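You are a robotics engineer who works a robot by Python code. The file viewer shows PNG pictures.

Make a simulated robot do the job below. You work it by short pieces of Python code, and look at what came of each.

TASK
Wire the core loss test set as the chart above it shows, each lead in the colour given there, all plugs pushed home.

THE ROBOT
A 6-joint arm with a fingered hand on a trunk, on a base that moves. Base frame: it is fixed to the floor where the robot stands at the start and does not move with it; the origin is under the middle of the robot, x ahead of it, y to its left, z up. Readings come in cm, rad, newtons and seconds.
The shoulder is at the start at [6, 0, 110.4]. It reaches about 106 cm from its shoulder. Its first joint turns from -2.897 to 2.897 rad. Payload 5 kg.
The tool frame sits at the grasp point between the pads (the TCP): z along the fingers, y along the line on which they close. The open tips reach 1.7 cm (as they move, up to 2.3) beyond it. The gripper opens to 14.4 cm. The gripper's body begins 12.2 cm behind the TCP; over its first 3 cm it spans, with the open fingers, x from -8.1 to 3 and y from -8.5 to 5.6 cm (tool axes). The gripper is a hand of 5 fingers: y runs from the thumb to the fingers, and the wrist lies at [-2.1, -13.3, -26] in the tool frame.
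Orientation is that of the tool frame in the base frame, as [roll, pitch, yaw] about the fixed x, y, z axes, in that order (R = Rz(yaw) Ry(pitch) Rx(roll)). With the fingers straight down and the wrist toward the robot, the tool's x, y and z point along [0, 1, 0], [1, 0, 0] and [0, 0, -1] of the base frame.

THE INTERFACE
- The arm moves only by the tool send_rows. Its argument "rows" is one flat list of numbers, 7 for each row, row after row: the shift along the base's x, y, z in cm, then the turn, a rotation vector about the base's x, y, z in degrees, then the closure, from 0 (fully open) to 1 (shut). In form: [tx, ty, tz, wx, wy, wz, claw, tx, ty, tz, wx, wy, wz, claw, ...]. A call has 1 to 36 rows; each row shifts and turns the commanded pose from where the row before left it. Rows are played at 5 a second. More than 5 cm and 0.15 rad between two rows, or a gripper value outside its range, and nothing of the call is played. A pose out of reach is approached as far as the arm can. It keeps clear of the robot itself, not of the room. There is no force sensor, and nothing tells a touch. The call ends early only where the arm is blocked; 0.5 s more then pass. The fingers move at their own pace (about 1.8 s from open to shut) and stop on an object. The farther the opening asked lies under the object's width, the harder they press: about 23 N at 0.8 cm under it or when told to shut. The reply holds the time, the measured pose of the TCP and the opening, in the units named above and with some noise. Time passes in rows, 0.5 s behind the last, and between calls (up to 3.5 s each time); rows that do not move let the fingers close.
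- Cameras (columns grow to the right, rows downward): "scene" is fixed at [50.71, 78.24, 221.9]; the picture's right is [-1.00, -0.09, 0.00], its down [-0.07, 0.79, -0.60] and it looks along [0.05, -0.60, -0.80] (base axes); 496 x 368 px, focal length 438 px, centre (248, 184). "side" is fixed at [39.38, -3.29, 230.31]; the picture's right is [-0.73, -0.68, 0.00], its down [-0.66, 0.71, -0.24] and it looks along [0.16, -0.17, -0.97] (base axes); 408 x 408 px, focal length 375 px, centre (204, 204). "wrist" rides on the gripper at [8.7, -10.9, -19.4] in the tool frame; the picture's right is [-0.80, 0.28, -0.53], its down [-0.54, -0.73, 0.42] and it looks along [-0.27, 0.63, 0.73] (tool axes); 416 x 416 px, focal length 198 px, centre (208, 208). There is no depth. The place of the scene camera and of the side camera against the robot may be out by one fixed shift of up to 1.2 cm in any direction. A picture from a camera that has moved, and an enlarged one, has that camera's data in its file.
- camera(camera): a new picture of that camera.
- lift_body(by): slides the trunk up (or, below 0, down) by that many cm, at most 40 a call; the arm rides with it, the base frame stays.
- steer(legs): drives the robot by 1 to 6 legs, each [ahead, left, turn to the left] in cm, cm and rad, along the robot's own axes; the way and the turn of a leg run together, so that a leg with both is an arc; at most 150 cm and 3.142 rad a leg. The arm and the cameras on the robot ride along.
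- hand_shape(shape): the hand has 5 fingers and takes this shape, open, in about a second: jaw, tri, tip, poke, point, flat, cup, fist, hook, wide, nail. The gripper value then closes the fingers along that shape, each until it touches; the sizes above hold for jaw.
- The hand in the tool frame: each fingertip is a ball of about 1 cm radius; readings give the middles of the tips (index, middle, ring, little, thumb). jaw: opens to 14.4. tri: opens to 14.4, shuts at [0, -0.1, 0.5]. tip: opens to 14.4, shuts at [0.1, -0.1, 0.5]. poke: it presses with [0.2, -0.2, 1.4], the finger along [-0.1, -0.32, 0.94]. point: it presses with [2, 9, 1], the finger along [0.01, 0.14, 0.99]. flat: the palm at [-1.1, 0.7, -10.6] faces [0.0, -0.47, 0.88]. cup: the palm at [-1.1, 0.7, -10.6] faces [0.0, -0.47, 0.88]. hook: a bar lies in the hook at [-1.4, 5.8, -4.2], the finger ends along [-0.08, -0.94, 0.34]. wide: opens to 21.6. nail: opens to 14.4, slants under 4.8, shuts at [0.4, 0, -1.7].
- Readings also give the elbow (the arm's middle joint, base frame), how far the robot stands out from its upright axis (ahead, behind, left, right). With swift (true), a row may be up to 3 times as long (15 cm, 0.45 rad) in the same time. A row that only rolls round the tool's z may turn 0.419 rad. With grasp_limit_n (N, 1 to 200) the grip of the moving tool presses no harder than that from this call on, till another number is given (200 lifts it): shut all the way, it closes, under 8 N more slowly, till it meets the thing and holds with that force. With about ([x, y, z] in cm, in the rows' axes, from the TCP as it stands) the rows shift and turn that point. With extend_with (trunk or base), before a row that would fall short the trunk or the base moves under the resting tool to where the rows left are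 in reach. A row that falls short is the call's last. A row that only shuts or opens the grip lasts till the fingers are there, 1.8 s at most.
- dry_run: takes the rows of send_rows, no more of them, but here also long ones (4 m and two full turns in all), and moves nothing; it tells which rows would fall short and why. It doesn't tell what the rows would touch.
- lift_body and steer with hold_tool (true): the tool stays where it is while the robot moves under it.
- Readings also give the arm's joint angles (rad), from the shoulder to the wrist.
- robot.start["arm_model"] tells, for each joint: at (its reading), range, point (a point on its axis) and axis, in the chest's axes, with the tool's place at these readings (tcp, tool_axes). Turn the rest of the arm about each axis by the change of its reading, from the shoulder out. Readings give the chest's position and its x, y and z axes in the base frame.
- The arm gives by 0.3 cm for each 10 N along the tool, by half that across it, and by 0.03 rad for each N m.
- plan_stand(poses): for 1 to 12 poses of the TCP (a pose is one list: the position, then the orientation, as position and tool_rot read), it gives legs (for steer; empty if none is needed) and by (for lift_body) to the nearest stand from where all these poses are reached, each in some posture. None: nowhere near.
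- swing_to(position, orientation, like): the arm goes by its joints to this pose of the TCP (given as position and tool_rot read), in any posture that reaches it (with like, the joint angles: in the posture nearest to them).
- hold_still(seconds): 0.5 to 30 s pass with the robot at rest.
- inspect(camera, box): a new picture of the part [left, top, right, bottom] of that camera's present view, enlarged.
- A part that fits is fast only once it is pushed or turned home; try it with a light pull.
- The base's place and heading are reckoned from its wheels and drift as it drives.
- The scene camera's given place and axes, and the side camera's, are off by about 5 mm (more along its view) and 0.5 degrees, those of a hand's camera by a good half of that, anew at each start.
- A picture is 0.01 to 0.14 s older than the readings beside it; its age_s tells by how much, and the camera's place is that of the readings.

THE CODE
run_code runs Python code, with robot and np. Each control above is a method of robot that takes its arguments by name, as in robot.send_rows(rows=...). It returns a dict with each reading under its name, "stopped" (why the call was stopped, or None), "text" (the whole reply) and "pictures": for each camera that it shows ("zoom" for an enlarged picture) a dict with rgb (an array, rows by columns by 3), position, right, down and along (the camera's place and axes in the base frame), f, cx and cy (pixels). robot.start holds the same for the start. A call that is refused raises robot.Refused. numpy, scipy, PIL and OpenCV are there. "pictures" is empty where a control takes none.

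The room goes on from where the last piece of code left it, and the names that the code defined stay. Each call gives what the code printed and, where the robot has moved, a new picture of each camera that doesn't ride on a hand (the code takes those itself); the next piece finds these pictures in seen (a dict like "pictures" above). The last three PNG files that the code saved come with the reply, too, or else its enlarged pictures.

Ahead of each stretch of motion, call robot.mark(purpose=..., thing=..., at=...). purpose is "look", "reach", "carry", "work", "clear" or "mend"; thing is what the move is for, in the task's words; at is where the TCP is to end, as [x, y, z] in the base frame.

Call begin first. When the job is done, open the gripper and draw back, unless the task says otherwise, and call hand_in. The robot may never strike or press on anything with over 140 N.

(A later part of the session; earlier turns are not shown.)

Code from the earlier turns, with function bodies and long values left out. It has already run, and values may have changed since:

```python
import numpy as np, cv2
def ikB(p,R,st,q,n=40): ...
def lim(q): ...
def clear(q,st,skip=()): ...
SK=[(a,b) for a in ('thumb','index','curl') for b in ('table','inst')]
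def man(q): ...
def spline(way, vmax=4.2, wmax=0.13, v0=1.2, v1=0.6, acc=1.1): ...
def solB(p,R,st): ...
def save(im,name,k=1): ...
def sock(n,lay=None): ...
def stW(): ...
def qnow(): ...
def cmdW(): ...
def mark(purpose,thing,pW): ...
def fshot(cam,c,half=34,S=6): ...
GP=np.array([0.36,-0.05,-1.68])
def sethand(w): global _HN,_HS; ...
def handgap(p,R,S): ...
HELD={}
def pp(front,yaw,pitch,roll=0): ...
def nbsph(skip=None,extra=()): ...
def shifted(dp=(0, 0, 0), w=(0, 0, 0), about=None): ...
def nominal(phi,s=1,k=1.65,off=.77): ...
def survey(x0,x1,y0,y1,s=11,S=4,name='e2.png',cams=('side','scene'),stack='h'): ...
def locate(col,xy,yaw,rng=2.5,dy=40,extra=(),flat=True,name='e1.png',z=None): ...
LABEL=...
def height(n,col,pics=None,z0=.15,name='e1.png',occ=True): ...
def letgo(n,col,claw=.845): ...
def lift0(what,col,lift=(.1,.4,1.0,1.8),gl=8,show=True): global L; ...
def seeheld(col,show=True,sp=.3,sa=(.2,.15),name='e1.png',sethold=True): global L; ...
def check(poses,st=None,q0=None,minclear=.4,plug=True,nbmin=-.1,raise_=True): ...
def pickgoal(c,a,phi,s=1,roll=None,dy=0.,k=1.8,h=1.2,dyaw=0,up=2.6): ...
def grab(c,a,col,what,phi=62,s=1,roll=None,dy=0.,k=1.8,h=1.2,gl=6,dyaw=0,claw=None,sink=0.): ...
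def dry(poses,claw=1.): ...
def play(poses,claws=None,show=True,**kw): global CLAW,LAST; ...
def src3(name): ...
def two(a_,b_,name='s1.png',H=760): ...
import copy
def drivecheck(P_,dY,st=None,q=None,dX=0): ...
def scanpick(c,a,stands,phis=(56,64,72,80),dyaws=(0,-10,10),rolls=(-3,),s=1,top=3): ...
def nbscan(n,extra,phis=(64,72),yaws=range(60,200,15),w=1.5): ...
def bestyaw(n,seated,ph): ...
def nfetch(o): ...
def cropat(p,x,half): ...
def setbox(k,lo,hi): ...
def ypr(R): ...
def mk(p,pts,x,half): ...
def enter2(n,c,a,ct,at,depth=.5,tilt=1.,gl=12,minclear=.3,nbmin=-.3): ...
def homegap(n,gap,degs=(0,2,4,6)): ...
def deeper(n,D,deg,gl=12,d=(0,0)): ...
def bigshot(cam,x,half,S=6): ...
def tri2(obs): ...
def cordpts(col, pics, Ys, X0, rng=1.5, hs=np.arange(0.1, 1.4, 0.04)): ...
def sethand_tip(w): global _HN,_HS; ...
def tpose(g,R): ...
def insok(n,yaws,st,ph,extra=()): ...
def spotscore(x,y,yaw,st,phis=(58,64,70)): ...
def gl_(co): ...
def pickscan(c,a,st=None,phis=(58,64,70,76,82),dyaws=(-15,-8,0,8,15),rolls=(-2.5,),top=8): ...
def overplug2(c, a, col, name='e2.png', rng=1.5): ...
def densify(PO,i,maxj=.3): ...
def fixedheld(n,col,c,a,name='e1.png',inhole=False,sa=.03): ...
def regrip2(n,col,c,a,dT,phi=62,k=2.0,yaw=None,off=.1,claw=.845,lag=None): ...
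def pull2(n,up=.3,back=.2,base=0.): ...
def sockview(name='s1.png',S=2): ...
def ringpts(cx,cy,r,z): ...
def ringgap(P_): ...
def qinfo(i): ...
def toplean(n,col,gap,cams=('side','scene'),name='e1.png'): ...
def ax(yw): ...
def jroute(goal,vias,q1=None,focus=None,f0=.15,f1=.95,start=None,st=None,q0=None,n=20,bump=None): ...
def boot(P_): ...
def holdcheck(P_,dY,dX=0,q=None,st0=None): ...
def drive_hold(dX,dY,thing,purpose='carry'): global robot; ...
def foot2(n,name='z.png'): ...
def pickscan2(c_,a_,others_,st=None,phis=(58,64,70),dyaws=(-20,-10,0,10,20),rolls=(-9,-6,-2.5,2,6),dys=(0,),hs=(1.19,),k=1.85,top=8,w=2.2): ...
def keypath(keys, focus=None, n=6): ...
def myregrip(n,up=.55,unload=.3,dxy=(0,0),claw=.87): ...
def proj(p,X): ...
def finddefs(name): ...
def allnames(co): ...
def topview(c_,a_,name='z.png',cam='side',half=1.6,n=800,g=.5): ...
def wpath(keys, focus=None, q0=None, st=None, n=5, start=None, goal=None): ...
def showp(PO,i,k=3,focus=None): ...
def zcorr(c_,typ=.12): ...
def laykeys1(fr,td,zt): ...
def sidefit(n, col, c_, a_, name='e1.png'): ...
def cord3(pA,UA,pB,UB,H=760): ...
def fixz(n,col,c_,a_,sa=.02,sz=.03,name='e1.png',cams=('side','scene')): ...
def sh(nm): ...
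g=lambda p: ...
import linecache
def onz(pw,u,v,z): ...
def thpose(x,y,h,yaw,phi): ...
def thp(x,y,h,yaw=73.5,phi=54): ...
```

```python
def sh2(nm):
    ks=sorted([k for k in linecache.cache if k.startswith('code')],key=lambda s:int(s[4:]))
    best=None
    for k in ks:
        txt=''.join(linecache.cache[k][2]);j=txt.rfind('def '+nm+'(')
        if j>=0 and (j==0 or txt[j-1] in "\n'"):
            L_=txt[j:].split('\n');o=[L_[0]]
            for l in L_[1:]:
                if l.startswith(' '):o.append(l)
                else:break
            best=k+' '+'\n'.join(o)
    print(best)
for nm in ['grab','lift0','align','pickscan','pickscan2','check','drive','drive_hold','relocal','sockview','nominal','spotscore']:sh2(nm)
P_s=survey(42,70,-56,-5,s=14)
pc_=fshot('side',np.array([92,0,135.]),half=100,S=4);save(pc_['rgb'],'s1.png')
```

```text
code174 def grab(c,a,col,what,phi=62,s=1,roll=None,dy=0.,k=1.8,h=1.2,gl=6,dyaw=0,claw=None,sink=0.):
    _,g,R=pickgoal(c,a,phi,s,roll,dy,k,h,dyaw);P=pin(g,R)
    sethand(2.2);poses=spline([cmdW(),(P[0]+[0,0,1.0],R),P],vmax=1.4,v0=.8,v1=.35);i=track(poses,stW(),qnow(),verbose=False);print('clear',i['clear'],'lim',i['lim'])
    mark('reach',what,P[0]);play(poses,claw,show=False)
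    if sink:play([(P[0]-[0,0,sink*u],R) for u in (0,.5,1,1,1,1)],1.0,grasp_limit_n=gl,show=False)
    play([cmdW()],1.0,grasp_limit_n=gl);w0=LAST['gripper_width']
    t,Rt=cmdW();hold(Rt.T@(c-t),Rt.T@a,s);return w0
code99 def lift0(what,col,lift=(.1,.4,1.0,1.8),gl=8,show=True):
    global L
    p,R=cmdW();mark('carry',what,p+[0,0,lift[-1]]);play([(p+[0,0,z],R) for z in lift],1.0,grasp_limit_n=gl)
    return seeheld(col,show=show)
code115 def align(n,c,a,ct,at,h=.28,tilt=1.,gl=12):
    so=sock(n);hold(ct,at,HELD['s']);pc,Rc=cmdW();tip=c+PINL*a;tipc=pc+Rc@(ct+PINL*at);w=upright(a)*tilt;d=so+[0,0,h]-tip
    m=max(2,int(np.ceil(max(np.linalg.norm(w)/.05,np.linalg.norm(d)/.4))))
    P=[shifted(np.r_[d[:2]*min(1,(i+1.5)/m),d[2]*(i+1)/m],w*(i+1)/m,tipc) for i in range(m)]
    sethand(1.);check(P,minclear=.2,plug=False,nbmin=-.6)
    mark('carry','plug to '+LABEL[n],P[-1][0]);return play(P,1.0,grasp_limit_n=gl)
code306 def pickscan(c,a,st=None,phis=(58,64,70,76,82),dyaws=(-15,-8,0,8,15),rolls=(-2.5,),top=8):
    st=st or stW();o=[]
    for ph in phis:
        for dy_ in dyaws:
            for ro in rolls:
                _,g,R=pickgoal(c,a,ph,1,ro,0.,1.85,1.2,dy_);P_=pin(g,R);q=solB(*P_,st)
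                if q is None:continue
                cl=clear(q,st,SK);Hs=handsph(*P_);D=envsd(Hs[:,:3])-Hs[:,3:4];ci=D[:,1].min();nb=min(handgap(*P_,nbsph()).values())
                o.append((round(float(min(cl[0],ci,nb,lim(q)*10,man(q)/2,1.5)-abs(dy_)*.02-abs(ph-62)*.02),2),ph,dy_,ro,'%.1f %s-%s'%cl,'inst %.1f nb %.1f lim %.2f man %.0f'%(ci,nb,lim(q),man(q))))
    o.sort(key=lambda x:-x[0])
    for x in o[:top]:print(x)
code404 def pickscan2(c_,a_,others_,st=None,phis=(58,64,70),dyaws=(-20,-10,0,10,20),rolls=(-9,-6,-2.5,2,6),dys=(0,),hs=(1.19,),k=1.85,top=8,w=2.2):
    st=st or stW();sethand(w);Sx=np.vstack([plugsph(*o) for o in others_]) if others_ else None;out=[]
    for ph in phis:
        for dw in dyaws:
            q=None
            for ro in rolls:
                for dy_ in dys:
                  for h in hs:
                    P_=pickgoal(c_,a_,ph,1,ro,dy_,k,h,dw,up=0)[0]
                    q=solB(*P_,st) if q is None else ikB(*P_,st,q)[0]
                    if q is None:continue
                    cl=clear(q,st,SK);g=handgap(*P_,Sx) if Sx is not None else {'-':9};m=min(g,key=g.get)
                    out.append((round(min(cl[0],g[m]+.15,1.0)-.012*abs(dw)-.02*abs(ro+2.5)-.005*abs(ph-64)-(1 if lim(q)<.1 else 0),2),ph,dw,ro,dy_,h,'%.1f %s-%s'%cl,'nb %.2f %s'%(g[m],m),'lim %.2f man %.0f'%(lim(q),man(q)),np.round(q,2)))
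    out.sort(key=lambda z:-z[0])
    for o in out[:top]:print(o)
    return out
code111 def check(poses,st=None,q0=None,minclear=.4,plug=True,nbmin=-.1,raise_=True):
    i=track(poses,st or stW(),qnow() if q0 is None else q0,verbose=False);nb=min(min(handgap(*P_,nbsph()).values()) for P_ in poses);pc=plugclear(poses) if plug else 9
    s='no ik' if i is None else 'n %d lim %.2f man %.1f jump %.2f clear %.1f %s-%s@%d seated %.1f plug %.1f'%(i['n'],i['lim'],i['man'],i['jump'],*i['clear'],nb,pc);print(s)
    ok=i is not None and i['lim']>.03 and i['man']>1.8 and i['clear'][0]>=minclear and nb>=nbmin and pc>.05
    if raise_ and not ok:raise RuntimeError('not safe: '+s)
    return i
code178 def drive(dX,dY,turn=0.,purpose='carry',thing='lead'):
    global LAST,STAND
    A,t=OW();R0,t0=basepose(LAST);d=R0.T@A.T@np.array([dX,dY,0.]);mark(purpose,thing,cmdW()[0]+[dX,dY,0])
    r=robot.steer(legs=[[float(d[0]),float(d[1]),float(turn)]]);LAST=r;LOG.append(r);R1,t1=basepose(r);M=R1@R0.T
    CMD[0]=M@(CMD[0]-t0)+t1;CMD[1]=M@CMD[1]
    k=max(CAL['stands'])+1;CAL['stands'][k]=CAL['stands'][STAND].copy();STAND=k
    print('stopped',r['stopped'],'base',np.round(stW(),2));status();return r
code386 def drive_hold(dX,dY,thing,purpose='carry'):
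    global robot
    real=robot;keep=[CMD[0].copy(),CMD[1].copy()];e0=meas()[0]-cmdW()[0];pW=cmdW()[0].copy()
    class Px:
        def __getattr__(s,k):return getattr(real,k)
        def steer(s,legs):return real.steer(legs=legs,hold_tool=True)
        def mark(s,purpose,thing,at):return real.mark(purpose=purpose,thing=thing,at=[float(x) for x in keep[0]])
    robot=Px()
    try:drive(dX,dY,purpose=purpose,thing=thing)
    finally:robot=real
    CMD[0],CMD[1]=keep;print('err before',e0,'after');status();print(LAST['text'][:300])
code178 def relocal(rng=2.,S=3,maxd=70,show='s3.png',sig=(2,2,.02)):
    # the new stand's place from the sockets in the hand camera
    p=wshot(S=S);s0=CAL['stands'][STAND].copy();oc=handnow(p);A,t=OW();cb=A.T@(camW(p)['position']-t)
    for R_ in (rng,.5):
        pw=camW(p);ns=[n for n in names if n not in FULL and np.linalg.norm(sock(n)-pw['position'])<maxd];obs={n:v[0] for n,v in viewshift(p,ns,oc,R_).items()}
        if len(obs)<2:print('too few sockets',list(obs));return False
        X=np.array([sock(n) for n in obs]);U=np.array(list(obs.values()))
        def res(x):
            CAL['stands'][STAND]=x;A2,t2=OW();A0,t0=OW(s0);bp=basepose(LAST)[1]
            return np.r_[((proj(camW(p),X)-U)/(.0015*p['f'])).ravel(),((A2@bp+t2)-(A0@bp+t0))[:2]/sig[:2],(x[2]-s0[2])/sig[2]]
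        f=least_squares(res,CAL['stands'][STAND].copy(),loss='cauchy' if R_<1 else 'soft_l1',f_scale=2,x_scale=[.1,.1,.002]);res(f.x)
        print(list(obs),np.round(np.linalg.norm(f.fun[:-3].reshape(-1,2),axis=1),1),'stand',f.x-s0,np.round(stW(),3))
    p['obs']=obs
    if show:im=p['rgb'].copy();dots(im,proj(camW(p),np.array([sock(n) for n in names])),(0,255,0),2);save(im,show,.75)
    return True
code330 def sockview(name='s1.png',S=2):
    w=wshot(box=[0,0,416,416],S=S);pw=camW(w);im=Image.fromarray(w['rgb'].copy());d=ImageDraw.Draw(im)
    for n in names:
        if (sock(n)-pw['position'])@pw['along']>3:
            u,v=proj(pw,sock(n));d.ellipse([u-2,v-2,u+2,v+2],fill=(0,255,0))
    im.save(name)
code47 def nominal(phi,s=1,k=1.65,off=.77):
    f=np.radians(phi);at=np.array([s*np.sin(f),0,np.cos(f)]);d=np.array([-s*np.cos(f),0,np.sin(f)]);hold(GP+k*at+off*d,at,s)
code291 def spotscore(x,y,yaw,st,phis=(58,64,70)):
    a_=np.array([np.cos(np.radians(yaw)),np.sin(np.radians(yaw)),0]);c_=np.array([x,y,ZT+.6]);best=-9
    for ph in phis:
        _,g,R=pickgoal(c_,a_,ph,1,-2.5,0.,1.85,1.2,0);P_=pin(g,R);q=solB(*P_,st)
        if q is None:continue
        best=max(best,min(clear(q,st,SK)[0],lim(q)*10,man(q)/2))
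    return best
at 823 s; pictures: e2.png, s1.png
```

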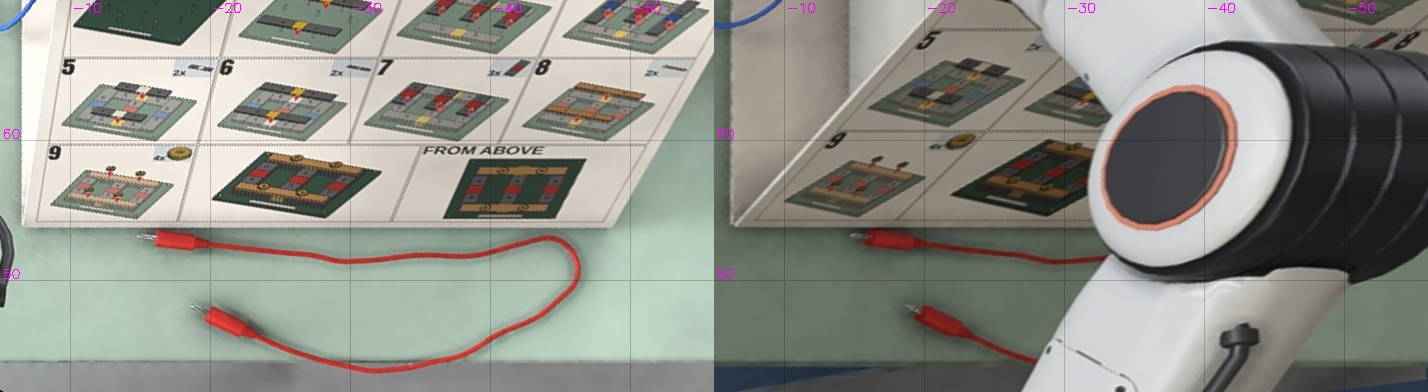

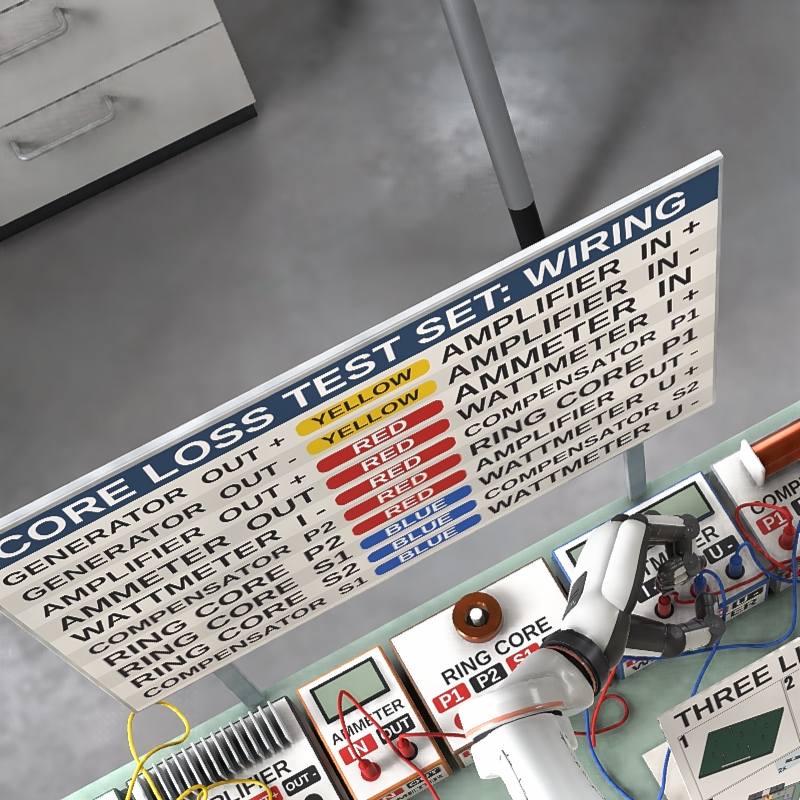

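```python
cR,aR=locate('r',np.array([47.6,-19.8]),66,rng=2);cA,aA=locate('r',np.array([53.1,-16.2]),88,rng=2,name=None)
sethand(2.2)
o=pickscan2(cR,aR,[(cA,aA)],phis=(58,62,66),dyaws=(-8,0,8),rolls=(-2.5,),top=5)
st=stW();print(st,qnow())
for ph in (58,62):
    insok('AO-',(190,200,210,220,230),st,ph);insok('RP2',(135,145,155,165,175),st,ph)
H0=copy.deepcopy(HELD);nominal(62,1,1.85,.7)
for n,y in (('AO-',210),('RP2',155)):print(n,np.round(solB(*pp(sock(n),y,90),st),2))
HELD.update(H0);sethand(2.2)
for x,y in ((50,0),(50,5),(54,3)):print(x,y,[(yw,round(spotscore(x,y,yw,st),1)) for yw in (180,200,220,240,260,280)])
```

```text
plug c [ 47.6  -19.89  86.69] yaw 64.7 pitch 0.1 n [73, 51] inl 124 tip sd [0.02 0.01 0.03] ang sd [0.32 0.52]
plug c [ 53.   -16.17  86.69] yaw 83.2 pitch -0.1 n [78, 74] inl 149 tip sd [0.01 0.01 0.03] ang sd [0.28 0.5 ]
(0.99, 62, 0, -2.5, 0, 1.19, '2.7 index-card', 'nb 3.17 index', 'lim 0.25 man 9', array([ 1.48,  0.53,  2.32, -1.37, -0.93,  1.33]))
(0.99, 66, 0, -2.5, 0, 1.19, '2.7 index-card', 'nb 3.15 index', 'lim 0.21 man 9', array([ 1.46,  0.49,  2.36, -1.33, -0.87,  1.25]))
(0.97, 58, 0, -2.5, 0, 1.19, '2.7 index-card', 'nb 3.19 index', 'lim 0.28 man 10', array([ 1.51,  0.58,  2.28, -1.41, -1.  ,  1.41]))
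(0.89, 62, -8, -2.5, 0, 1.19, '3.0 index-card', 'nb 3.65 index', 'lim 0.17 man 9', array([ 1.48,  0.5 ,  2.4 , -1.2 , -0.89,  1.25]))
(0.89, 62, 8, -2.5, 0, 1.19, '2.4 index-card', 'nb 2.62 index', 'lim 0.33 man 10', array([ 1.48,  0.57,  2.24, -1.52, -0.99,  1.41]))
(np.float64(10.881280940933364), np.float64(5.874492519285516), np.float64(0.2295754197877295), np.float64(116.76999999999998)) [ 0.3   0.86  1.59  1.73 -1.09 -1.72]
AO- st 6 190: l0.62 m9 c5.7 thumb-fins nb-0.8 | 200: l0.74 m10 c5.3 fore-card nb-1.1 | 210: l0.87 m11 c3.2 fore-card nb-1.3 | 220: l1.04 m11 c2.3 fore-card nb-0.6 | 230: l1.09 m9 c2.4 cam-inst nb0.3
RP2 st 6 135: l0.42 m9 c3.7 index-ring nb1.3 | 145: l0.41 m9 c4.3 index-ring nb1.2 | 155: l0.44 m9 c3.0 wrist-card nb1.1 | 165: l0.50 m9 c-0.4 wrist-card nb0.5 | 175: l0.59 m10 c-3.6 wrist-card nb-0.2
AO- st 6 190: l0.60 m10 c5.7 thumb-fins nb-0.8 | 200: l0.71 m11 c4.9 fore-card nb-1.1 | 210: l0.85 m11 c2.7 fore-card nb-1.3 | 220: l1.02 m11 c1.4 fore-card nb-0.8 | 230: l1.08 m10 c1.3 cam-inst nb0.1
RP2 st 6 135: l0.41 m10 c3.6 palm-inst nb1.1 | 145: l0.39 m10 c4.1 palm-inst nb1.0 | 155: l0.42 m9 c3.4 wrist-card nb1.1 | 165: l0.47 m10 c-0.1 wrist-card nb0.5 | 175: l0.56 m10 c-3.4 wrist-card nb-0.1
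AO- [ 0.34  0.8   1.71 -1.25 -1.33 -0.21]
RP2 [ 0.4   0.59  2.15 -0.31 -0.98 -0.78]
50 0 [(180, np.float64(-2.1)), (200, np.float64(-4.9)), (220, np.float64(1.6)), (240, np.float64(2.1)), (260, np.float64(0.4)), (280, np.float64(-1.7))]
50 5 [(180, np.float64(-1.3)), (200, np.float64(-0.9)), (220, np.float64(2.8)), (240, np.float64(3.0)), (260, np.float64(1.2)), (280, np.float64(-0.8))]
54 3 [(180, np.float64(-4.8)), (200, np.float64(-2.3)), (220, np.float64(1.1)), (240, np.float64(1.6)), (260, np.float64(1.2)), (280, np.float64(-0.9))]
at 823 s; pictures: e1.png
```

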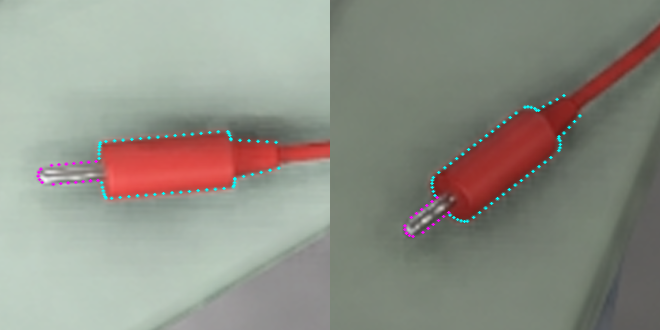

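```python
def scan_s(n,yaws,phs,st,extra=(),k=1.85,off=.7,w=1.0,thr=-.3):
    H=copy.deepcopy(HELD);NBs=nbsph(n,extra);out=[]
    for ph in phs:
        nominal(ph,1,k,off);sethand(w)
        for y in yaws:
            P_=pp(sock(n),y,90);gg=handgap(*P_,NBs);m=min(gg,key=gg.get)
            if gg[m]<thr:continue
            q=solB(*P_,st)
            if q is None:continue
            cl=clear(q,st,SK);out.append((min(gg[m],cl[0]),ph,y,'nb %.1f %s'%(gg[m],m),'env %.1f %s-%s'%cl,'lim %.2f man %.0f'%(lim(q),man(q)),np.round(q,2)))
    HELD.update(H);sethand(2.2);out.sort(key=lambda z:-z[0]);return out
o=scan_s('AO-',range(0,360,10),(50,56,62,68),st)
for x in o[:22]:print(x[1:])
```

```text
(56, 250, 'nb 1.3 cam', 'env 1.3 cam-ring', 'lim 0.71 man 5', array([ 0.32,  1.22,  0.83, -1.46, -2.15,  0.48]))
(50, 250, 'nb 2.0 thumb', 'env 1.3 fore-chart', 'lim 0.73 man 5', array([ 0.3 ,  1.21,  0.81, -1.54, -2.13,  0.56]))
(50, 240, 'nb 1.0 cam', 'env 2.5 thumb-fins', 'lim 0.99 man 7', array([ 0.32,  1.07,  1.08, -1.61, -1.86,  0.4 ]))
(50, 110, 'nb 0.9 curl', 'env 0.8 index-fins', 'lim 0.84 man 9', array([-0.3 ,  0.73,  1.72,  1.75, -0.92, -1.7 ]))
(50, 120, 'nb 0.6 curl', 'env 1.6 index-fins', 'lim 0.72 man 8', array([-0.26,  0.66,  1.84,  1.46, -0.78, -1.62]))
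(50, 230, 'nb 0.5 thumb', 'env 3.3 thumb-fins', 'lim 1.11 man 9', array([ 0.32,  0.95,  1.29, -1.61, -1.63,  0.29]))
(56, 110, 'nb 0.4 palm', 'env 0.6 index-fins', 'lim 0.87 man 10', array([-0.33,  0.77,  1.7 ,  1.75, -1.04, -1.67]))
(50, 130, 'nb 0.2 index', 'env 2.6 index-fins', 'lim 0.63 man 7', array([-0.21,  0.61,  1.94,  1.1 , -0.67, -1.48]))
(56, 230, 'nb 0.2 thumb', 'env 3.1 cam-inst', 'lim 1.10 man 9', array([ 0.35,  0.96,  1.33, -1.53, -1.65,  0.17]))
(50, 100, 'nb 1.1 curl', 'env 0.2 index-fins', 'lim 0.86 man 10', array([-0.32,  0.8 ,  1.58,  2.  , -1.08, -1.73]))
(56, 120, 'nb -0.0 index', 'env 1.6 index-fins', 'lim 0.73 man 9', array([-0.3 ,  0.7 ,  1.83,  1.46, -0.91, -1.58]))
(56, 100, 'nb 0.3 palm', 'env -0.0 index-fins', 'lim 0.86 man 10', array([-0.35,  0.85,  1.54,  2.  , -1.2 , -1.71]))
(62, 230, 'nb -0.0 thumb', 'env 1.3 cam-inst', 'lim 1.08 man 10', array([ 0.37,  0.98,  1.36, -1.44, -1.68,  0.06]))
(50, 140, 'nb -0.1 index', 'env 3.4 index-fins', 'lim 0.56 man 7', array([-0.14,  0.58,  2.  ,  0.68, -0.6 , -1.27]))
(50, 90, 'nb 1.1 curl', 'env -0.2 index-fins', 'lim 0.64 man 10', array([-0.34,  0.89,  1.41,  2.22, -1.26, -1.73]))
(62, 250, 'nb 0.6 thumb', 'env -0.2 cam-ring', 'lim 0.68 man 5', array([ 0.34,  1.24,  0.85, -1.38, -2.18,  0.41]))
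(62, 110, 'nb -0.2 palm', 'env 0.5 index-fins', 'lim 0.89 man 10', array([-0.36,  0.82,  1.68,  1.76, -1.16, -1.64]))
(56, 130, 'nb -0.3 index', 'env 2.7 index-fins', 'lim 0.62 man 8', array([-0.24,  0.65,  1.94,  1.13, -0.82, -1.45]))
(50, 80, 'nb 1.2 curl', 'env -0.4 index-fins', 'lim 0.44 man 9', array([-0.33,  0.99,  1.22,  2.42, -1.46, -1.7 ]))
(56, 90, 'nb 0.7 curl', 'env -0.4 index-fins', 'lim 0.64 man 10', array([-0.36,  0.95,  1.36,  2.22, -1.37, -1.72]))
(50, 70, 'nb 1.2 thumb', 'env -0.5 index-fins', 'lim 0.25 man 8', array([-0.32,  1.11,  0.99,  2.61, -1.68, -1.64]))
(50, 60, 'nb 0.8 thumb', 'env -0.5 index-fins', 'lim 0.06 man 5', array([-0.31,  1.27,  0.69,  2.81, -1.95, -1.56]))
at 823 s; pictures: none, as the robot has not moved
```

```python
o=scan_s('AO-',range(234,256,3),(52,55,58,61),st)
for x in o[:10]:print(x[1:])
o=pickscan2(cR,aR,[(cA,aA)],phis=(52,55,58),dyaws=(0,),rolls=(-2.5,),top=5)
sethand(2.2)
goal=pickgoal(cR,aR,55,1,-2.5,0,1.9,1.19,0,up=2.8)[0]
g0=cmdW()[0]+cmdW()[1]@GP;print(g0,goal[0]+goal[1]@GP)
for vias,f0,f1 in (([g0+[.2,.9,3],g0+[-.5,2,12],[74,-15,121],[60,-17,121],[49,-21,106],[46.9,-21.6,95]],.12,.85),([g0+[.2,.9,3],g0+[-.5,2,12],[76,-15,123],[60,-17,124],[48,-21,108],[46.9,-21.6,96]],.2,.85)):
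    way=jroute(goal,vias,q1=[1.5,.6,2.27,-1.42,-1.03,1.45],f0=f0,f1=f1,n=26)
    PO=spline([cmdW()]+way,vmax=3.6,wmax=.13,v0=.8,v1=.6);i=check(PO,plug=False,raise_=False);showp(PO,i,3)
```

```text
(52, 249, 'nb 1.8 cam', 'env 1.7 thumb-fins', 'lim 0.76 man 5', array([ 0.31,  1.19,  0.85, -1.53, -2.1 ,  0.51]))
(55, 249, 'nb 1.1 cam', 'env 1.7 thumb-fins', 'lim 0.75 man 5', array([ 0.32,  1.2 ,  0.86, -1.49, -2.11,  0.47]))
(55, 252, 'nb 1.8 thumb', 'env 1.0 fore-chart', 'lim 0.65 man 5', array([ 0.32,  1.25,  0.76, -1.45, -2.21,  0.54]))
(52, 246, 'nb 0.9 cam', 'env 2.0 thumb-fins', 'lim 0.85 man 6', array([ 0.32,  1.15,  0.94, -1.55, -2.02,  0.46]))
(52, 234, 'nb 0.8 thumb', 'env 3.0 thumb-fins', 'lim 1.06 man 8', array([ 0.33,  1.  ,  1.22, -1.59, -1.72,  0.29]))
(52, 252, 'nb 2.0 thumb', 'env 0.7 fore-chart', 'lim 0.66 man 4', array([ 0.3 ,  1.25,  0.75, -1.49, -2.2 ,  0.58]))
(52, 237, 'nb 0.7 cam', 'env 2.7 thumb-fins', 'lim 1.03 man 8', array([ 0.33,  1.03,  1.16, -1.59, -1.79,  0.33]))
(55, 234, 'nb 0.6 thumb', 'env 3.0 cam-inst', 'lim 1.06 man 9', array([ 0.34,  1.  ,  1.24, -1.55, -1.73,  0.24]))
(58, 249, 'nb 0.6 cam', 'env 1.0 cam-ring', 'lim 0.74 man 5', array([ 0.33,  1.21,  0.87, -1.45, -2.13,  0.43]))
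(58, 234, 'nb 0.5 cam', 'env 1.9 cam-inst', 'lim 1.05 man 9', array([ 0.35,  1.01,  1.26, -1.51, -1.74,  0.18]))
(0.97, 58, 0, -2.5, 0, 1.19, '2.7 index-card', 'nb 3.19 index', 'lim 0.28 man 10', array([ 1.51,  0.58,  2.28, -1.41, -1.  ,  1.41]))
(0.95, 55, 0, -2.5, 0, 1.19, '2.7 index-card', 'nb 3.20 index', 'lim 0.31 man 11', array([ 1.52,  0.61,  2.25, -1.42, -1.05,  1.47]))
(0.94, 52, 0, -2.5, 0, 1.19, '2.7 index-card', 'nb 3.21 index', 'lim 0.34 man 11', array([ 1.54,  0.64,  2.22, -1.44, -1.1 ,  1.52]))
[ 83.05 -19.74  93.68] [ 46.79 -21.6   90.08]
n 29 lim -0.03 man 3.8 jump 0.61 clear 3.3 cam-inst@0 seated 0.5 plug 9.0
[ 83. -19.  95.] (76, 90, 0) [ 0.29  0.84  1.6   1.73 -1.09 -1.73] 3.3 cam-inst
[ 83. -18. 104.] (76, 89, -1) [ 0.27  0.66  1.64  1.84 -1.1  -1.87] 4.9 index-chart
[ 80. -16. 114.] (78, 75, -15) [ 0.24  0.41  1.87  1.67 -1.15 -1.59] 4.8 thumb-card
[ 74. -15. 121.] (84, 58, -31) [ 0.29  0.05  2.22  1.32 -1.04 -1.21] 5.1 thumb-card
[ 65. -16. 121.] (85, 44, -39) [ 0.59 -0.32  2.54  0.53 -0.63 -0.58] 7.9 thumb-card
[ 58. -17. 121.] (78, 29, -36) [ 1.04 -0.46  2.57 -1.   -0.59  0.98] 11.8 index-card
[ 53. -19. 116.] (71, 14, -26) [ 1.34 -0.27  2.48 -1.37 -0.99  1.59] 12.0 index-card
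[ 49. -21. 107.] (66, 0, -11) [ 1.47  0.04  2.36 -1.55 -1.14  1.84] 10.6 index-card
[ 47. -22.  97.] (65, -6, -3) [ 1.52  0.33  2.3  -1.57 -1.11  1.77] 7.4 index-card
[ 47. -22.  91.] (65, -6, -3) [ 1.53  0.5   2.28 -1.48 -1.07  1.57] 4.6 index-card
n 31 lim -0.03 man 2.9 jump 0.75 clear 3.3 cam-inst@0 seated 0.5 plug 9.0
[ 83. -19.  95.] (76, 90, 0) [ 0.29  0.84  1.6   1.73 -1.09 -1.73] 3.3 cam-inst
[ 83. -18. 104.] (76, 90, 0) [ 0.27  0.66  1.64  1.85 -1.1  -1.89] 4.9 index-chart
[ 81. -16. 114.] (76, 87, -3) [ 0.24  0.45  1.71  1.93 -1.14 -1.98] 6.0 thumb-card
[ 77. -15. 123.] (80, 69, -21) [ 0.23  0.16  1.99  1.68 -1.12 -1.63] 8.1 thumb-card
[ 68. -16. 124.] (85, 52, -35) [ 0.4  -0.23  2.43  1.1  -0.83 -1.1 ] 9.4 thumb-card
[ 59. -17. 124.] (83, 38, -39) [ 0.85 -0.55  2.6  -0.43 -0.38  0.23] 13.9 index-card
[ 54. -19. 120.] (75, 23, -33) [ 1.27 -0.45  2.54 -1.29 -0.85  1.4 ] 14.6 index-card
[ 50. -20. 113.] (69, 8, -20) [ 1.47 -0.18  2.44 -1.47 -1.14  1.73] 13.8 index-card
[ 47. -21. 104.] (65, -5, -4) [ 1.51  0.14  2.31 -1.64 -1.18  1.97] 10.5 index-card
[ 47. -22.  95.] (65, -6, -3) [ 1.52  0.4   2.3  -1.54 -1.09  1.69] 6.3 index-card
[ 47. -22.  90.] (65, -6, -2) [ 1.53  0.53  2.27 -1.47 -1.06  1.55] 4.1 index-card
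at 823 s; pictures: none, as the robot has not moved
```

```python
sethand(2.2);qg=[1.52,.6,2.27,-1.42,-1.03,1.45]
def trywp(keys,goal_,q_,show=3,vmax=3.6,plug=False,focus=None,v0=.8,v1=.6,wmax=.13):
    way=wpath(keys,goal=(goal_,q_),focus=focus);PO=spline([cmdW()]+way,vmax=vmax,wmax=wmax,v0=v0,v1=v1);i=check(PO,plug=plug,raise_=False)
    if show and i is not None:showp(PO,i,show,focus)
    return PO,i
for keys in ([(g0+[.2,.9,3],None),(g0+[-.5,2.5,11],(1.65,-1.05,-1.7)),([80,-14,114],(1.0,-.8,-1.0)),([76,-13,119],(-.1,-.7,.1)),([68,-15,120],(-1.2,-.9,1.2)),([56,-19,114],(-1.6,-1.1,1.7)),([48,-21.4,100],(-1.58,-1.12,1.75))],
             [(g0+[.2,.9,3],None),(g0+[-.5,2.5,11],(1.65,-1.05,-1.7)),([80,-16,114],(1.0,-.7,-1.0)),([76,-17,119],(-.2,-.5,.2)),([68,-19,120],(-1.4,-.8,1.4)),([56,-21,113],(-1.7,-1.1,1.8)),([48,-21.6,100],(-1.6,-1.12,1.78))]):
    PO,i=trywp(keys,goal,qg)
```

```text
n 29 lim 0.24 man 6.6 jump 0.39 clear 2.9 thumb-card@12 seated 0.5 plug 9.0
[ 83. -19.  95.] (76, 89, -1) [ 0.29  0.83  1.61  1.71 -1.09 -1.7 ] 3.4 cam-inst
[ 83. -17. 104.] (80, 85, -5) [ 0.27  0.61  1.76  1.66 -1.06 -1.7 ] 4.6 wrist-card
[ 81. -15. 111.] (87, 67, -20) [ 0.31  0.33  2.02  1.29 -0.88 -1.32] 3.8 thumb-card
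[ 79. -14. 116.] (91, 48, -35) [ 0.44  0.11  2.24  0.66 -0.75 -0.66] 3.1 thumb-card
[ 75. -13. 119.] (94, 33, -42) [ 0.71 -0.04  2.33 -0.34 -0.71  0.33] 2.9 thumb-card
[ 66. -16. 120.] (97, 27, -32) [ 1.03 -0.1   2.24 -1.29 -0.94  1.31] 6.7 thumb-card
[ 58. -18. 115.] (89, 19, -20) [ 1.23 -0.09  2.24 -1.59 -1.09  1.67] 7.7 index-card
[ 51. -21. 107.] (76, 8, -13) [ 1.4   0.03  2.32 -1.59 -1.12  1.74] 9.3 index-card
[ 48. -21.  98.] (67, -4, -4) [ 1.51  0.32  2.3  -1.57 -1.11  1.73] 7.1 index-card
[ 47. -22.  91.] (65, -6, -3) [ 1.53  0.5   2.28 -1.48 -1.07  1.57] 4.6 index-card
n 29 lim 0.27 man 5.1 jump 0.52 clear 3.3 thumb-card@12 seated 0.5 plug 9.0
[ 83. -19.  95.] (76, 89, -1) [ 0.29  0.83  1.61  1.71 -1.09 -1.7 ] 3.3 cam-inst
[ 83. -17. 104.] (80, 85, -5) [ 0.27  0.62  1.75  1.66 -1.06 -1.7 ] 4.6 wrist-card
[ 81. -16. 111.] (84, 67, -19) [ 0.33  0.34  1.99  1.34 -0.85 -1.37] 4.1 thumb-card
[ 79. -16. 115.] (84, 47, -33) [ 0.47  0.14  2.16  0.77 -0.64 -0.77] 3.3 thumb-card
[ 75. -17. 119.] (83, 31, -38) [ 0.75 -0.02  2.24 -0.44 -0.52  0.44] 3.3 thumb-card
[ 66. -19. 120.] (91, 27, -27) [ 1.06 -0.06  2.15 -1.47 -0.85  1.49] 6.9 thumb-card
[ 58. -21. 115.] (88, 19, -16) [ 1.23 -0.02  2.15 -1.69 -1.08  1.78] 6.9 index-card
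[ 51. -21. 107.] (77, 8, -10) [ 1.39  0.07  2.27 -1.67 -1.11  1.79] 8.7 index-card
[ 47. -22.  97.] (66, -5, -3) [ 1.51  0.33  2.29 -1.57 -1.11  1.75] 7.0 index-card
[ 47. -22.  91.] (65, -6, -3) [ 1.53  0.5   2.28 -1.48 -1.07  1.57] 4.5 index-card
at 823 s; pictures: none, as the robot has not moved
```

```python
keys=[(g0+[.1,1.0,3],None),(g0+[-.3,2.8,11],(1.65,-1.05,-1.7)),([80.5,-14,115],(1.0,-.8,-1.0)),([76.5,-13,120],(-.1,-.72,.1)),([68,-15,121],(-1.2,-.9,1.2)),([56,-19,114],(-1.6,-1.1,1.7)),([48,-21.4,100],(-1.58,-1.12,1.75))]
goal=pickgoal(cR,aR,56,1,-2.5,0,1.9,1.19,0,up=2.8)[0]
PO,i=trywp(keys,goal,qg,show=0)
assert i['clear'][0]>2.5 and i['lim']>.15
dry(PO)
mark('clear','plug in '+LABEL['WU+'],PO[4][0]);play(PO[:5],.845,show=False)
mark('reach','red lead for amplifier OUT- to ring core P2',PO[-1][0]);play(PO[5:],.845)
c,a=overplug2(cR,aR,'r');sethand(2.2)
imh=height('WU+','b',name=None);imh2=height('RS1','b',name=None);save(np.vstack([imh,imh2]),'e1.png')
ps=fshot('side',sock('MO')+[-2,0,1],half=60,S=6);pS=fshot('scene',sock('MO')+[-2,0,1],half=60,S=6);two(g(ps),g(pS),'s1.png',900)
```

```text
n 29 lim 0.24 man 6.7 jump 0.39 clear 3.4 cam-inst@0 seated 0.5 plug 9.0
every row is in reach
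fingertips at the last pose, as now bent (base frame): [[40.8, -35.4, 90.2], [35.9, -36.5, 93.3], [33.7, -38.0, 93.1], [32.2, -39.3, 92.9], [37.4, -32.5, 90.1]]
t 830.2 pinch [ 46.51 -21.9   90.6 ] err [-0.3  -0.29  0.52] [0.42 0.49 0.1 ] w 2.3 tips [0.32, 2.18, -1.55] [0.34, -2.33, -1.8] q [ 1.52  0.51  2.27 -1.5  -1.05  1.58] z 116.85
plug c [ 47.39 -19.68  86.68] yaw 63.9 pitch 0.5 n [37] inl 32 tip sd [0.02 0.01 0.03] ang sd [0.37 0.54]
offset [-0.22  0.2  -0.01] dyaw -0.8
WU+ gap 0.03 sd 0.03 lean [-1.    0.32] n [53, 51]
RS1 gap 0.05 sd 0.02 lean [-0.12 -0.44] n [52, 58]
at 830 s; pictures: scene, side, e2.png, e1.png, s1.png
```

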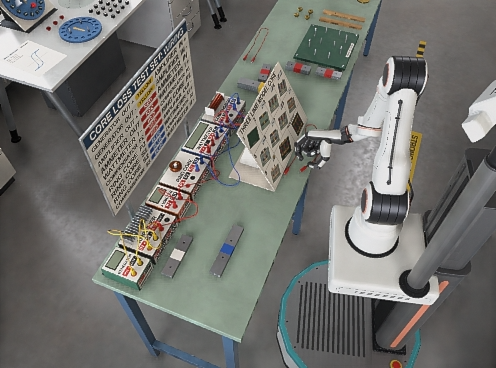

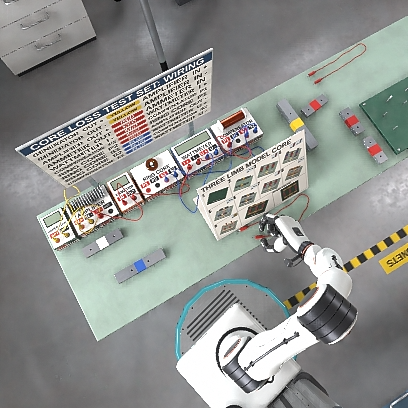

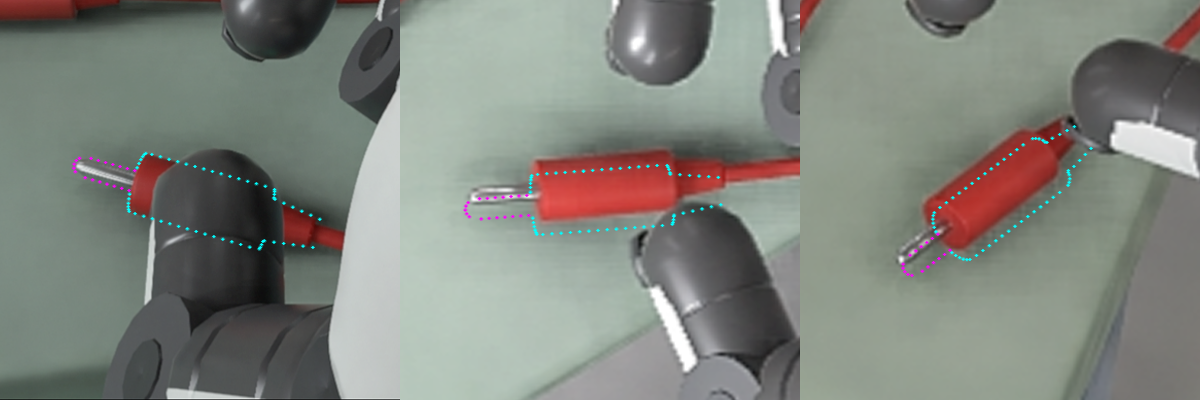

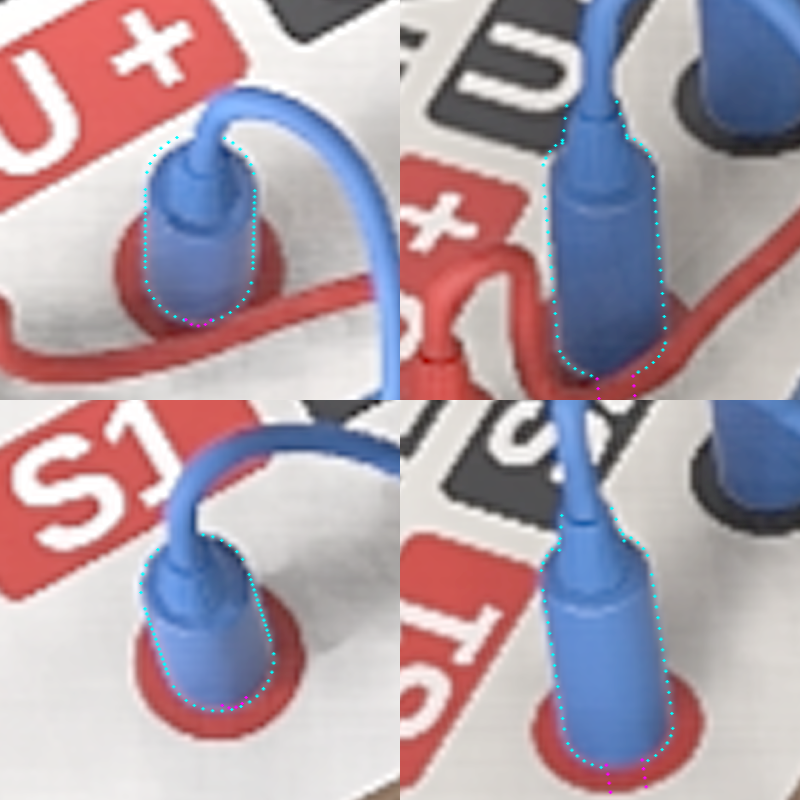

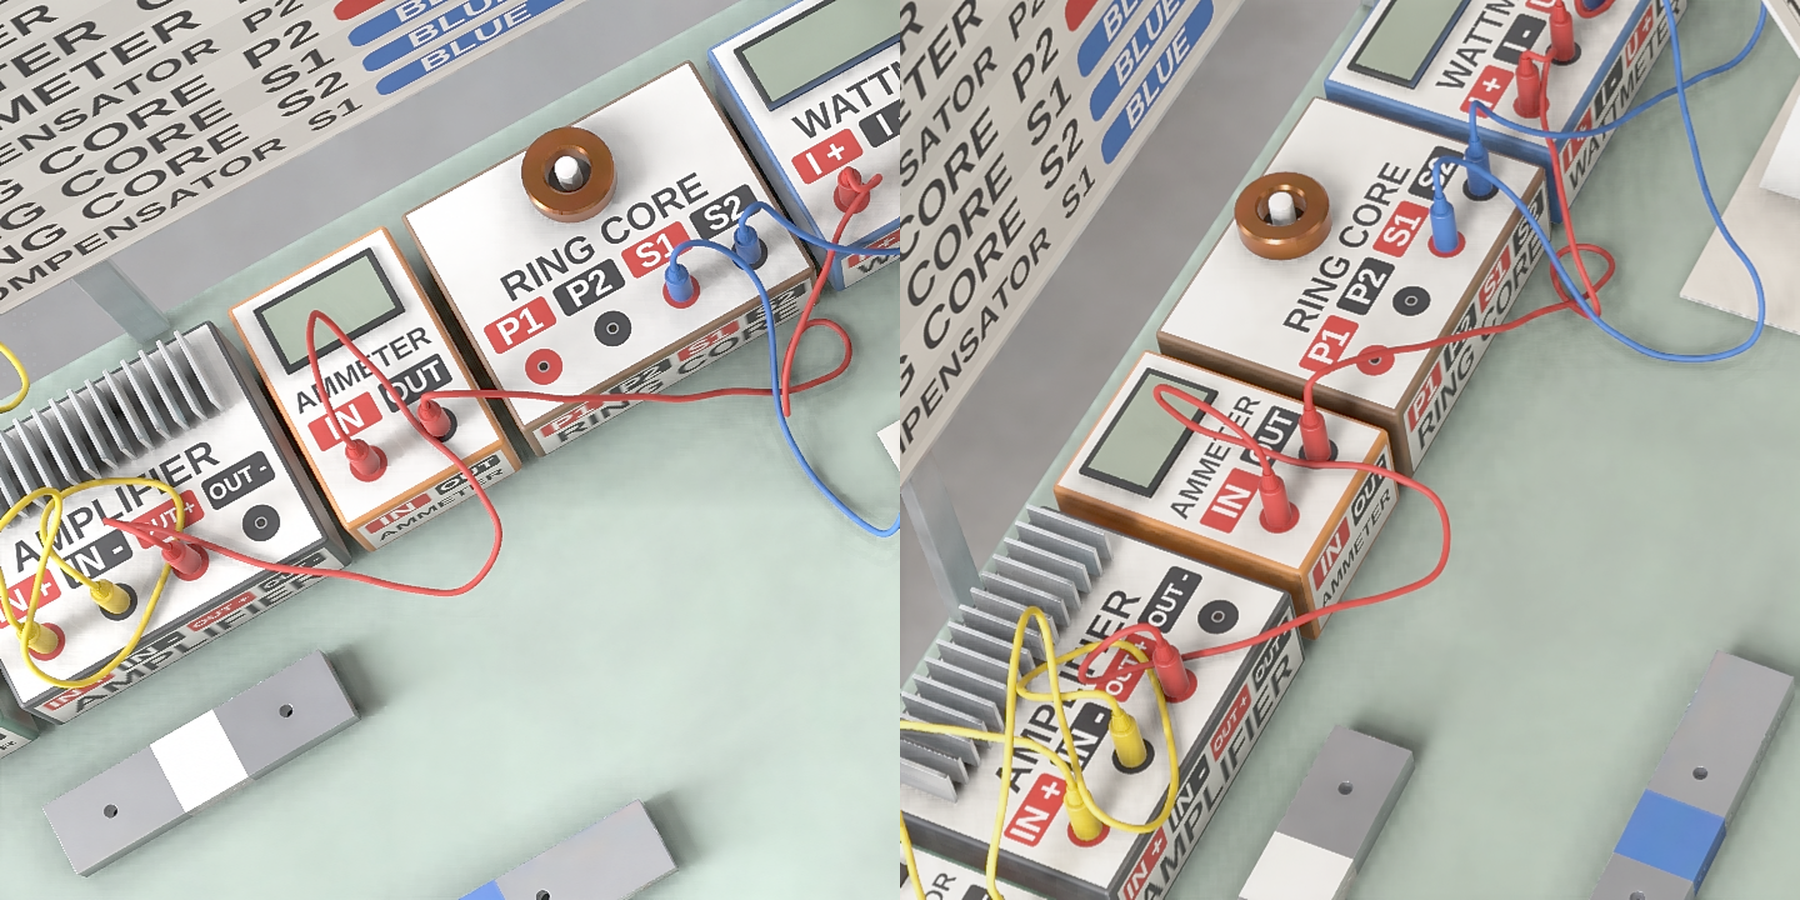

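```python
sh2('pickpose');sh2('seeheld')
ks=sorted([k for k in linecache.cache if k.startswith('code')],key=lambda s:int(s[4:]))
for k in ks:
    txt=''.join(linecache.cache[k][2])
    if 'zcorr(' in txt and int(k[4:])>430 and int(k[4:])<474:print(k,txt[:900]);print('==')
```

```text
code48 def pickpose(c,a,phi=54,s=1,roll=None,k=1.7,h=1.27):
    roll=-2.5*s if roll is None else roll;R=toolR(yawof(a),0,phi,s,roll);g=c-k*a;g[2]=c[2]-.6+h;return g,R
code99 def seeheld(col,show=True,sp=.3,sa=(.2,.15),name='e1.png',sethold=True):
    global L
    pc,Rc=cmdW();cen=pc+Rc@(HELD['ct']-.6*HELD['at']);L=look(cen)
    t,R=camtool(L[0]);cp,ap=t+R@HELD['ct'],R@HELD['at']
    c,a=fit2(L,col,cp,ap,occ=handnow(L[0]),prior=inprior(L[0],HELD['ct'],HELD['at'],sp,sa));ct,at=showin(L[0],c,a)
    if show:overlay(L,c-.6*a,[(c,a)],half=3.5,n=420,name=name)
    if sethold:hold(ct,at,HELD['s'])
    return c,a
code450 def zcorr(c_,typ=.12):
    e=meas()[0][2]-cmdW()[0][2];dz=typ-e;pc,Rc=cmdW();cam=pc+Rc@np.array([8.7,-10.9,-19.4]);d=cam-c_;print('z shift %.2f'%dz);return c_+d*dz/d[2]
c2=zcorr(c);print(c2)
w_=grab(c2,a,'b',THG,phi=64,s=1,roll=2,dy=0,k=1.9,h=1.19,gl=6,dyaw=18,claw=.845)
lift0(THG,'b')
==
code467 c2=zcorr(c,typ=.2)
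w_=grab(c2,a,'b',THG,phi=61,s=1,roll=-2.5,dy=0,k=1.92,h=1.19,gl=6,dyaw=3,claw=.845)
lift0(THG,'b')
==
at 830 s; pictures: none, as the robot has not moved
```

```python
THG='red lead for amplifier OUT- to ring core P2'
c2=zcorr(c,typ=.2);print(c2)
w_=grab(c2,a,'r',THG,phi=56,s=1,roll=-2.5,dy=0,k=1.9,h=1.19,gl=6,dyaw=0,claw=.845)
lift0(THG,'r')
```

```text
z shift -0.32
[ 47.57 -19.69  86.35]
clear (np.float64(2.7), 'index', 'card', 2) lim 0.28
t 833.3 pinch [ 46.8  -21.58  87.26] err [ 0.06 -0.17  0.32] [ 0.29  0.34 -0.07] w 0.58 tips [0.48, 1.14, -1.6] [0.27, -1.51, -1.84] q [ 1.51  0.59  2.27 -1.41 -1.02  1.45] z 116.85
t 834.6 pinch [ 46.67 -21.37  88.89] err [-0.07  0.02  0.15] [ 0.17  0.34 -0.11] w 0.43 tips [0.48, 1.14, -1.6] [0.27, -1.51, -1.84] q [ 1.52  0.54  2.28 -1.44 -1.03  1.5 ] z 116.85
plug c [ 47.41 -19.82  88.25] yaw 67.5 pitch -0.7 n [57, 53, 49] inl 153 tip sd [0.02 0.02 0.04] ang sd [0.38 0.7 ]
in hand: front [ 1.29 -0.33 -0.32] phi 56.8 side -3.6 grip at -1.53 offset [-0.35 -0.18  0.52]
at 835 s; pictures: scene, side, e1.png
```

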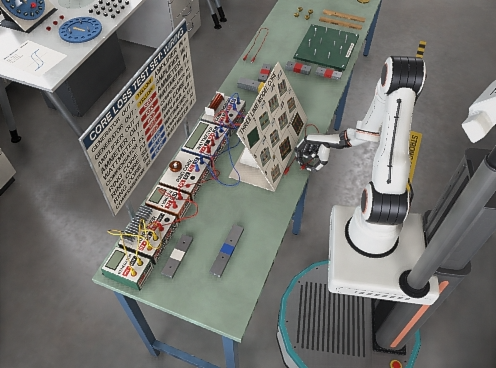

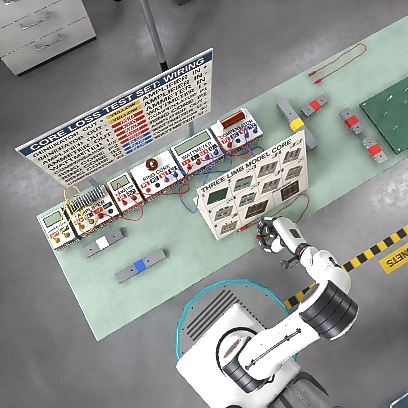

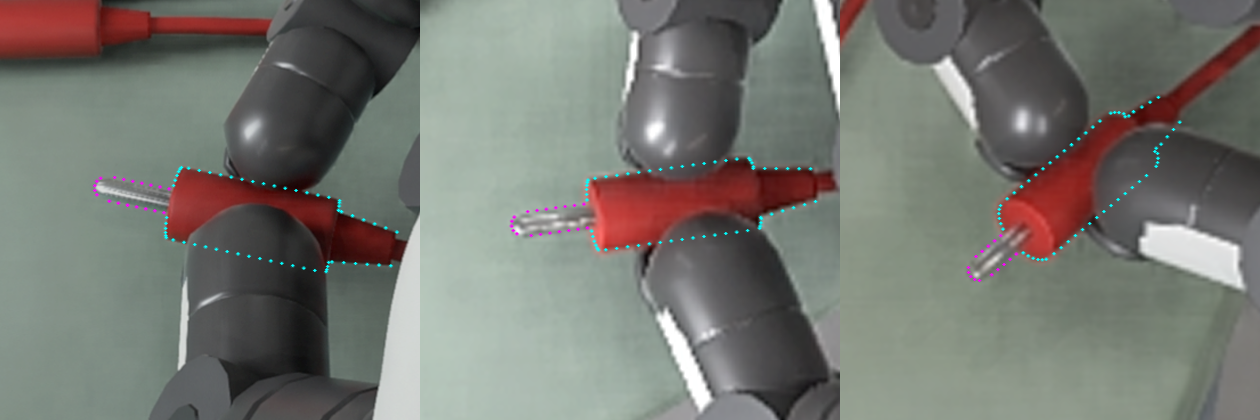

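```python
sethand(.6);st=stW()
Pso=pp(sock('AO-')+[0,0,2.6],249,90);qso=solB(*Pso,st);print(np.round(qso,2),clear(qso,st,SK),handgap(*Pso,nbsph()))
for y in (243,246,249,252):
    P_=pp(sock('AO-')+[0,0,.8],y,90);q=ikB(*P_,st,qso)[0];print(y,np.round(q,2),'%.1f %s-%s'%clear(q,st,SK),'man %.1f'%man(q),handgap(*P_,nbsph()))
ctf=HELD['ct'].copy()
keys=[([47,-19.5,100],(-1.55,-1.2,1.7)),([46.5,-15,118],(-1.6,-1.6,1.7)),([47,-5,133],(-1.55,-1.95,1.45)),([50.5,8,138.5],(-1.5,-2.1,1.2))]
way=wpath(keys,focus=ctf);PO=spline([cmdW()]+way,vmax=3.2,v0=.8,v1=.6);i=check(PO,raise_=False);showp(PO,i,2,ctf)
```

```text
[ 0.33  1.22  0.81 -1.37 -2.23  0.6 ] (np.float64(1.6086068729562442), 'fore', 'chart') {'palm': 4.46, 'thumb': 2.78, 'index': 3.07, 'curl': 3.96, 'cam': 1.59}
243 [ 0.34  1.15  0.98 -1.45 -2.03  0.43] 2.1 cam-inst man 6.4 {'palm': 3.4, 'thumb': 1.15, 'index': 2.54, 'curl': 2.64, 'cam': -1.44}
246 [ 0.34  1.2   0.89 -1.42 -2.12  0.5 ] 2.0 cam-ring man 5.7 {'palm': 3.16, 'thumb': 1.31, 'index': 2.62, 'curl': 2.54, 'cam': -0.46}
249 [ 0.33  1.25  0.79 -1.38 -2.22  0.57] 1.1 cam-ring man 4.8 {'palm': 2.88, 'thumb': 1.51, 'index': 2.7, 'curl': 2.46, 'cam': 0.71}
252 [ 0.32  1.31  0.68 -1.32 -2.33  0.67] 0.4 fore-chart man 3.8 {'palm': 2.62, 'thumb': 1.73, 'index': 2.78, 'curl': 2.4, 'cam': 1.93}
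n 26 lim 0.23 man 9.6 jump 0.09 clear 4.8 index-card@0 seated 30.3 plug 2.7
[ 47. -20.  89.] (68, -1, -3) [ 1.52  0.52  2.29 -1.44 -1.05  1.51] 4.8 index-card
[ 47. -20.  95.] (69, -1, -5) [ 1.54  0.37  2.32 -1.51 -1.12  1.65] 7.7 index-card
[ 47. -19. 101.] (75, 4, -10) [ 1.54  0.2   2.33 -1.56 -1.22  1.7 ] 10.9 index-card
[ 47. -18. 107.] (85, 11, -16) [ 1.54  0.04  2.33 -1.58 -1.35  1.7 ] 14.2 index-card
[ 47. -17. 113.] (98, 21, -19) [ 1.52 -0.11  2.3  -1.6  -1.49  1.7 ] 17.4 index-card
[ 47. -15. 119.] (111, 31, -19) [ 1.48 -0.25  2.26 -1.6  -1.63  1.7 ] 20.5 index-card
[ 47. -12. 124.] (125, 42, -17) [ 1.43 -0.36  2.21 -1.59 -1.73  1.65] 23.2 index-card
[ 47. -10. 128.] (138, 53, -13) [ 1.38 -0.45  2.17 -1.58 -1.82  1.58] 25.9 index-card
[ 47.  -7. 131.] (150, 63, -7) [ 1.31 -0.53  2.13 -1.56 -1.9   1.5 ] 28.5 index-card
[ 47.  -4. 134.] (162, 71, -1) [ 1.22 -0.59  2.09 -1.54 -1.97  1.42] 30.7 index-card
[ 48.   0. 136.] (174, 75, 5) [ 1.09 -0.61  2.04 -1.53 -2.03  1.34] 32.6 thumb-card
[ 49.   4. 138.] (187, 76, 9) [ 0.94 -0.58  1.99 -1.51 -2.07  1.26] 33.8 thumb-card
[ 50.   7. 138.] (196, 76, 11) [ 0.84 -0.55  1.96 -1.5  -2.1   1.21] 33.9 upper-table
at 835 s; pictures: none, as the robot has not moved
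```

```python
keys=[([47,-19.5,100],(-1.55,-1.2,1.7)),([46.3,-15,118],(-1.6,-1.6,1.7)),([46.5,-5,131.5],(-1.55,-1.95,1.45)),([51,9,135],(-1.5,-2.1,1.2))]
way=wpath(keys,focus=ctf);PO=spline([cmdW()]+way,vmax=2.8,v0=.7,v1=.6);i=check(PO);dry(PO)
mark('carry',THG,PO[-1][0]);play(PO,1.0,grasp_limit_n=10)
P_s=survey(40,66,-22,20,s=16)
c,a=seeheld('r')
```

```text
n 28 lim 0.23 man 10.1 jump 0.08 clear 4.7 index-card@0 seated 30.3 plug 2.6
would fall short: row 19, 20, 21, 22, 23, 24, 25, 26, 27, 28 (row 19: the arm would meet the robot's body; short by 1.0 cm and 0.052 rad; the last pose is in reach with the trunk moved by -10.0 cm; with extend_with the robot looks for a place from which the rows are in reach)
fingertips at the last pose, as now bent (base frame): [[52.5, -4.7, 136.5], [49.4, -6.0, 142.1], [50.4, -6.2, 144.6], [51.
t: 839.5
position: [44.2, -21.25, 130.27]
tool_rot: [2.907, 0.486, 2.109]
gripper_width: 0.3
shape: nail
fingertips: [[0.55, 1.18, -1.53], [-1.19, -0.35, -8.07], [-3.47, -0.69, -9.01], [-5.16, -0.85, -9.79], [0.27, -1.51, -1.84]]
joint angles: [1.332, -0.513, 0.0, 2.145, -1.564, -1.897, 1.515]
elbow: [17.91, 17.2, 149.26]
out of reach, approached as far as the arm can: row 19 (row 19: the arm would meet the robot's body; short by 0.8 cm and 0.052 rad)
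joints allow a turn about the tool's z of: [1.047, 0.0]
trunk travel left (down, up): [-57.7, 1.3]
robot x, y, heading: [13.92, 3.52, -0.089]
stands out: [36.4, 31.9, 31.9, 33.3]
chest position: [13.91, 3.82, 116.79]
chest axes: [[0.9954, -0.0956, 0.0002], [0.0956, 0.9954, -0.0001], [-0.0001, 0.0001, 1.0]]
Traceback (most recent call last):
  File "code506", line 3, in <module>
    mark('carry',THG,PO[-1][0]);play(PO,1.0,grasp_limit_n=10)
                                ~~~~^^^^^^^^^^^^^^^^^^^^^^^^^
RuntimeError: move ended early: None
at 840 s; pictures: scene, side
```

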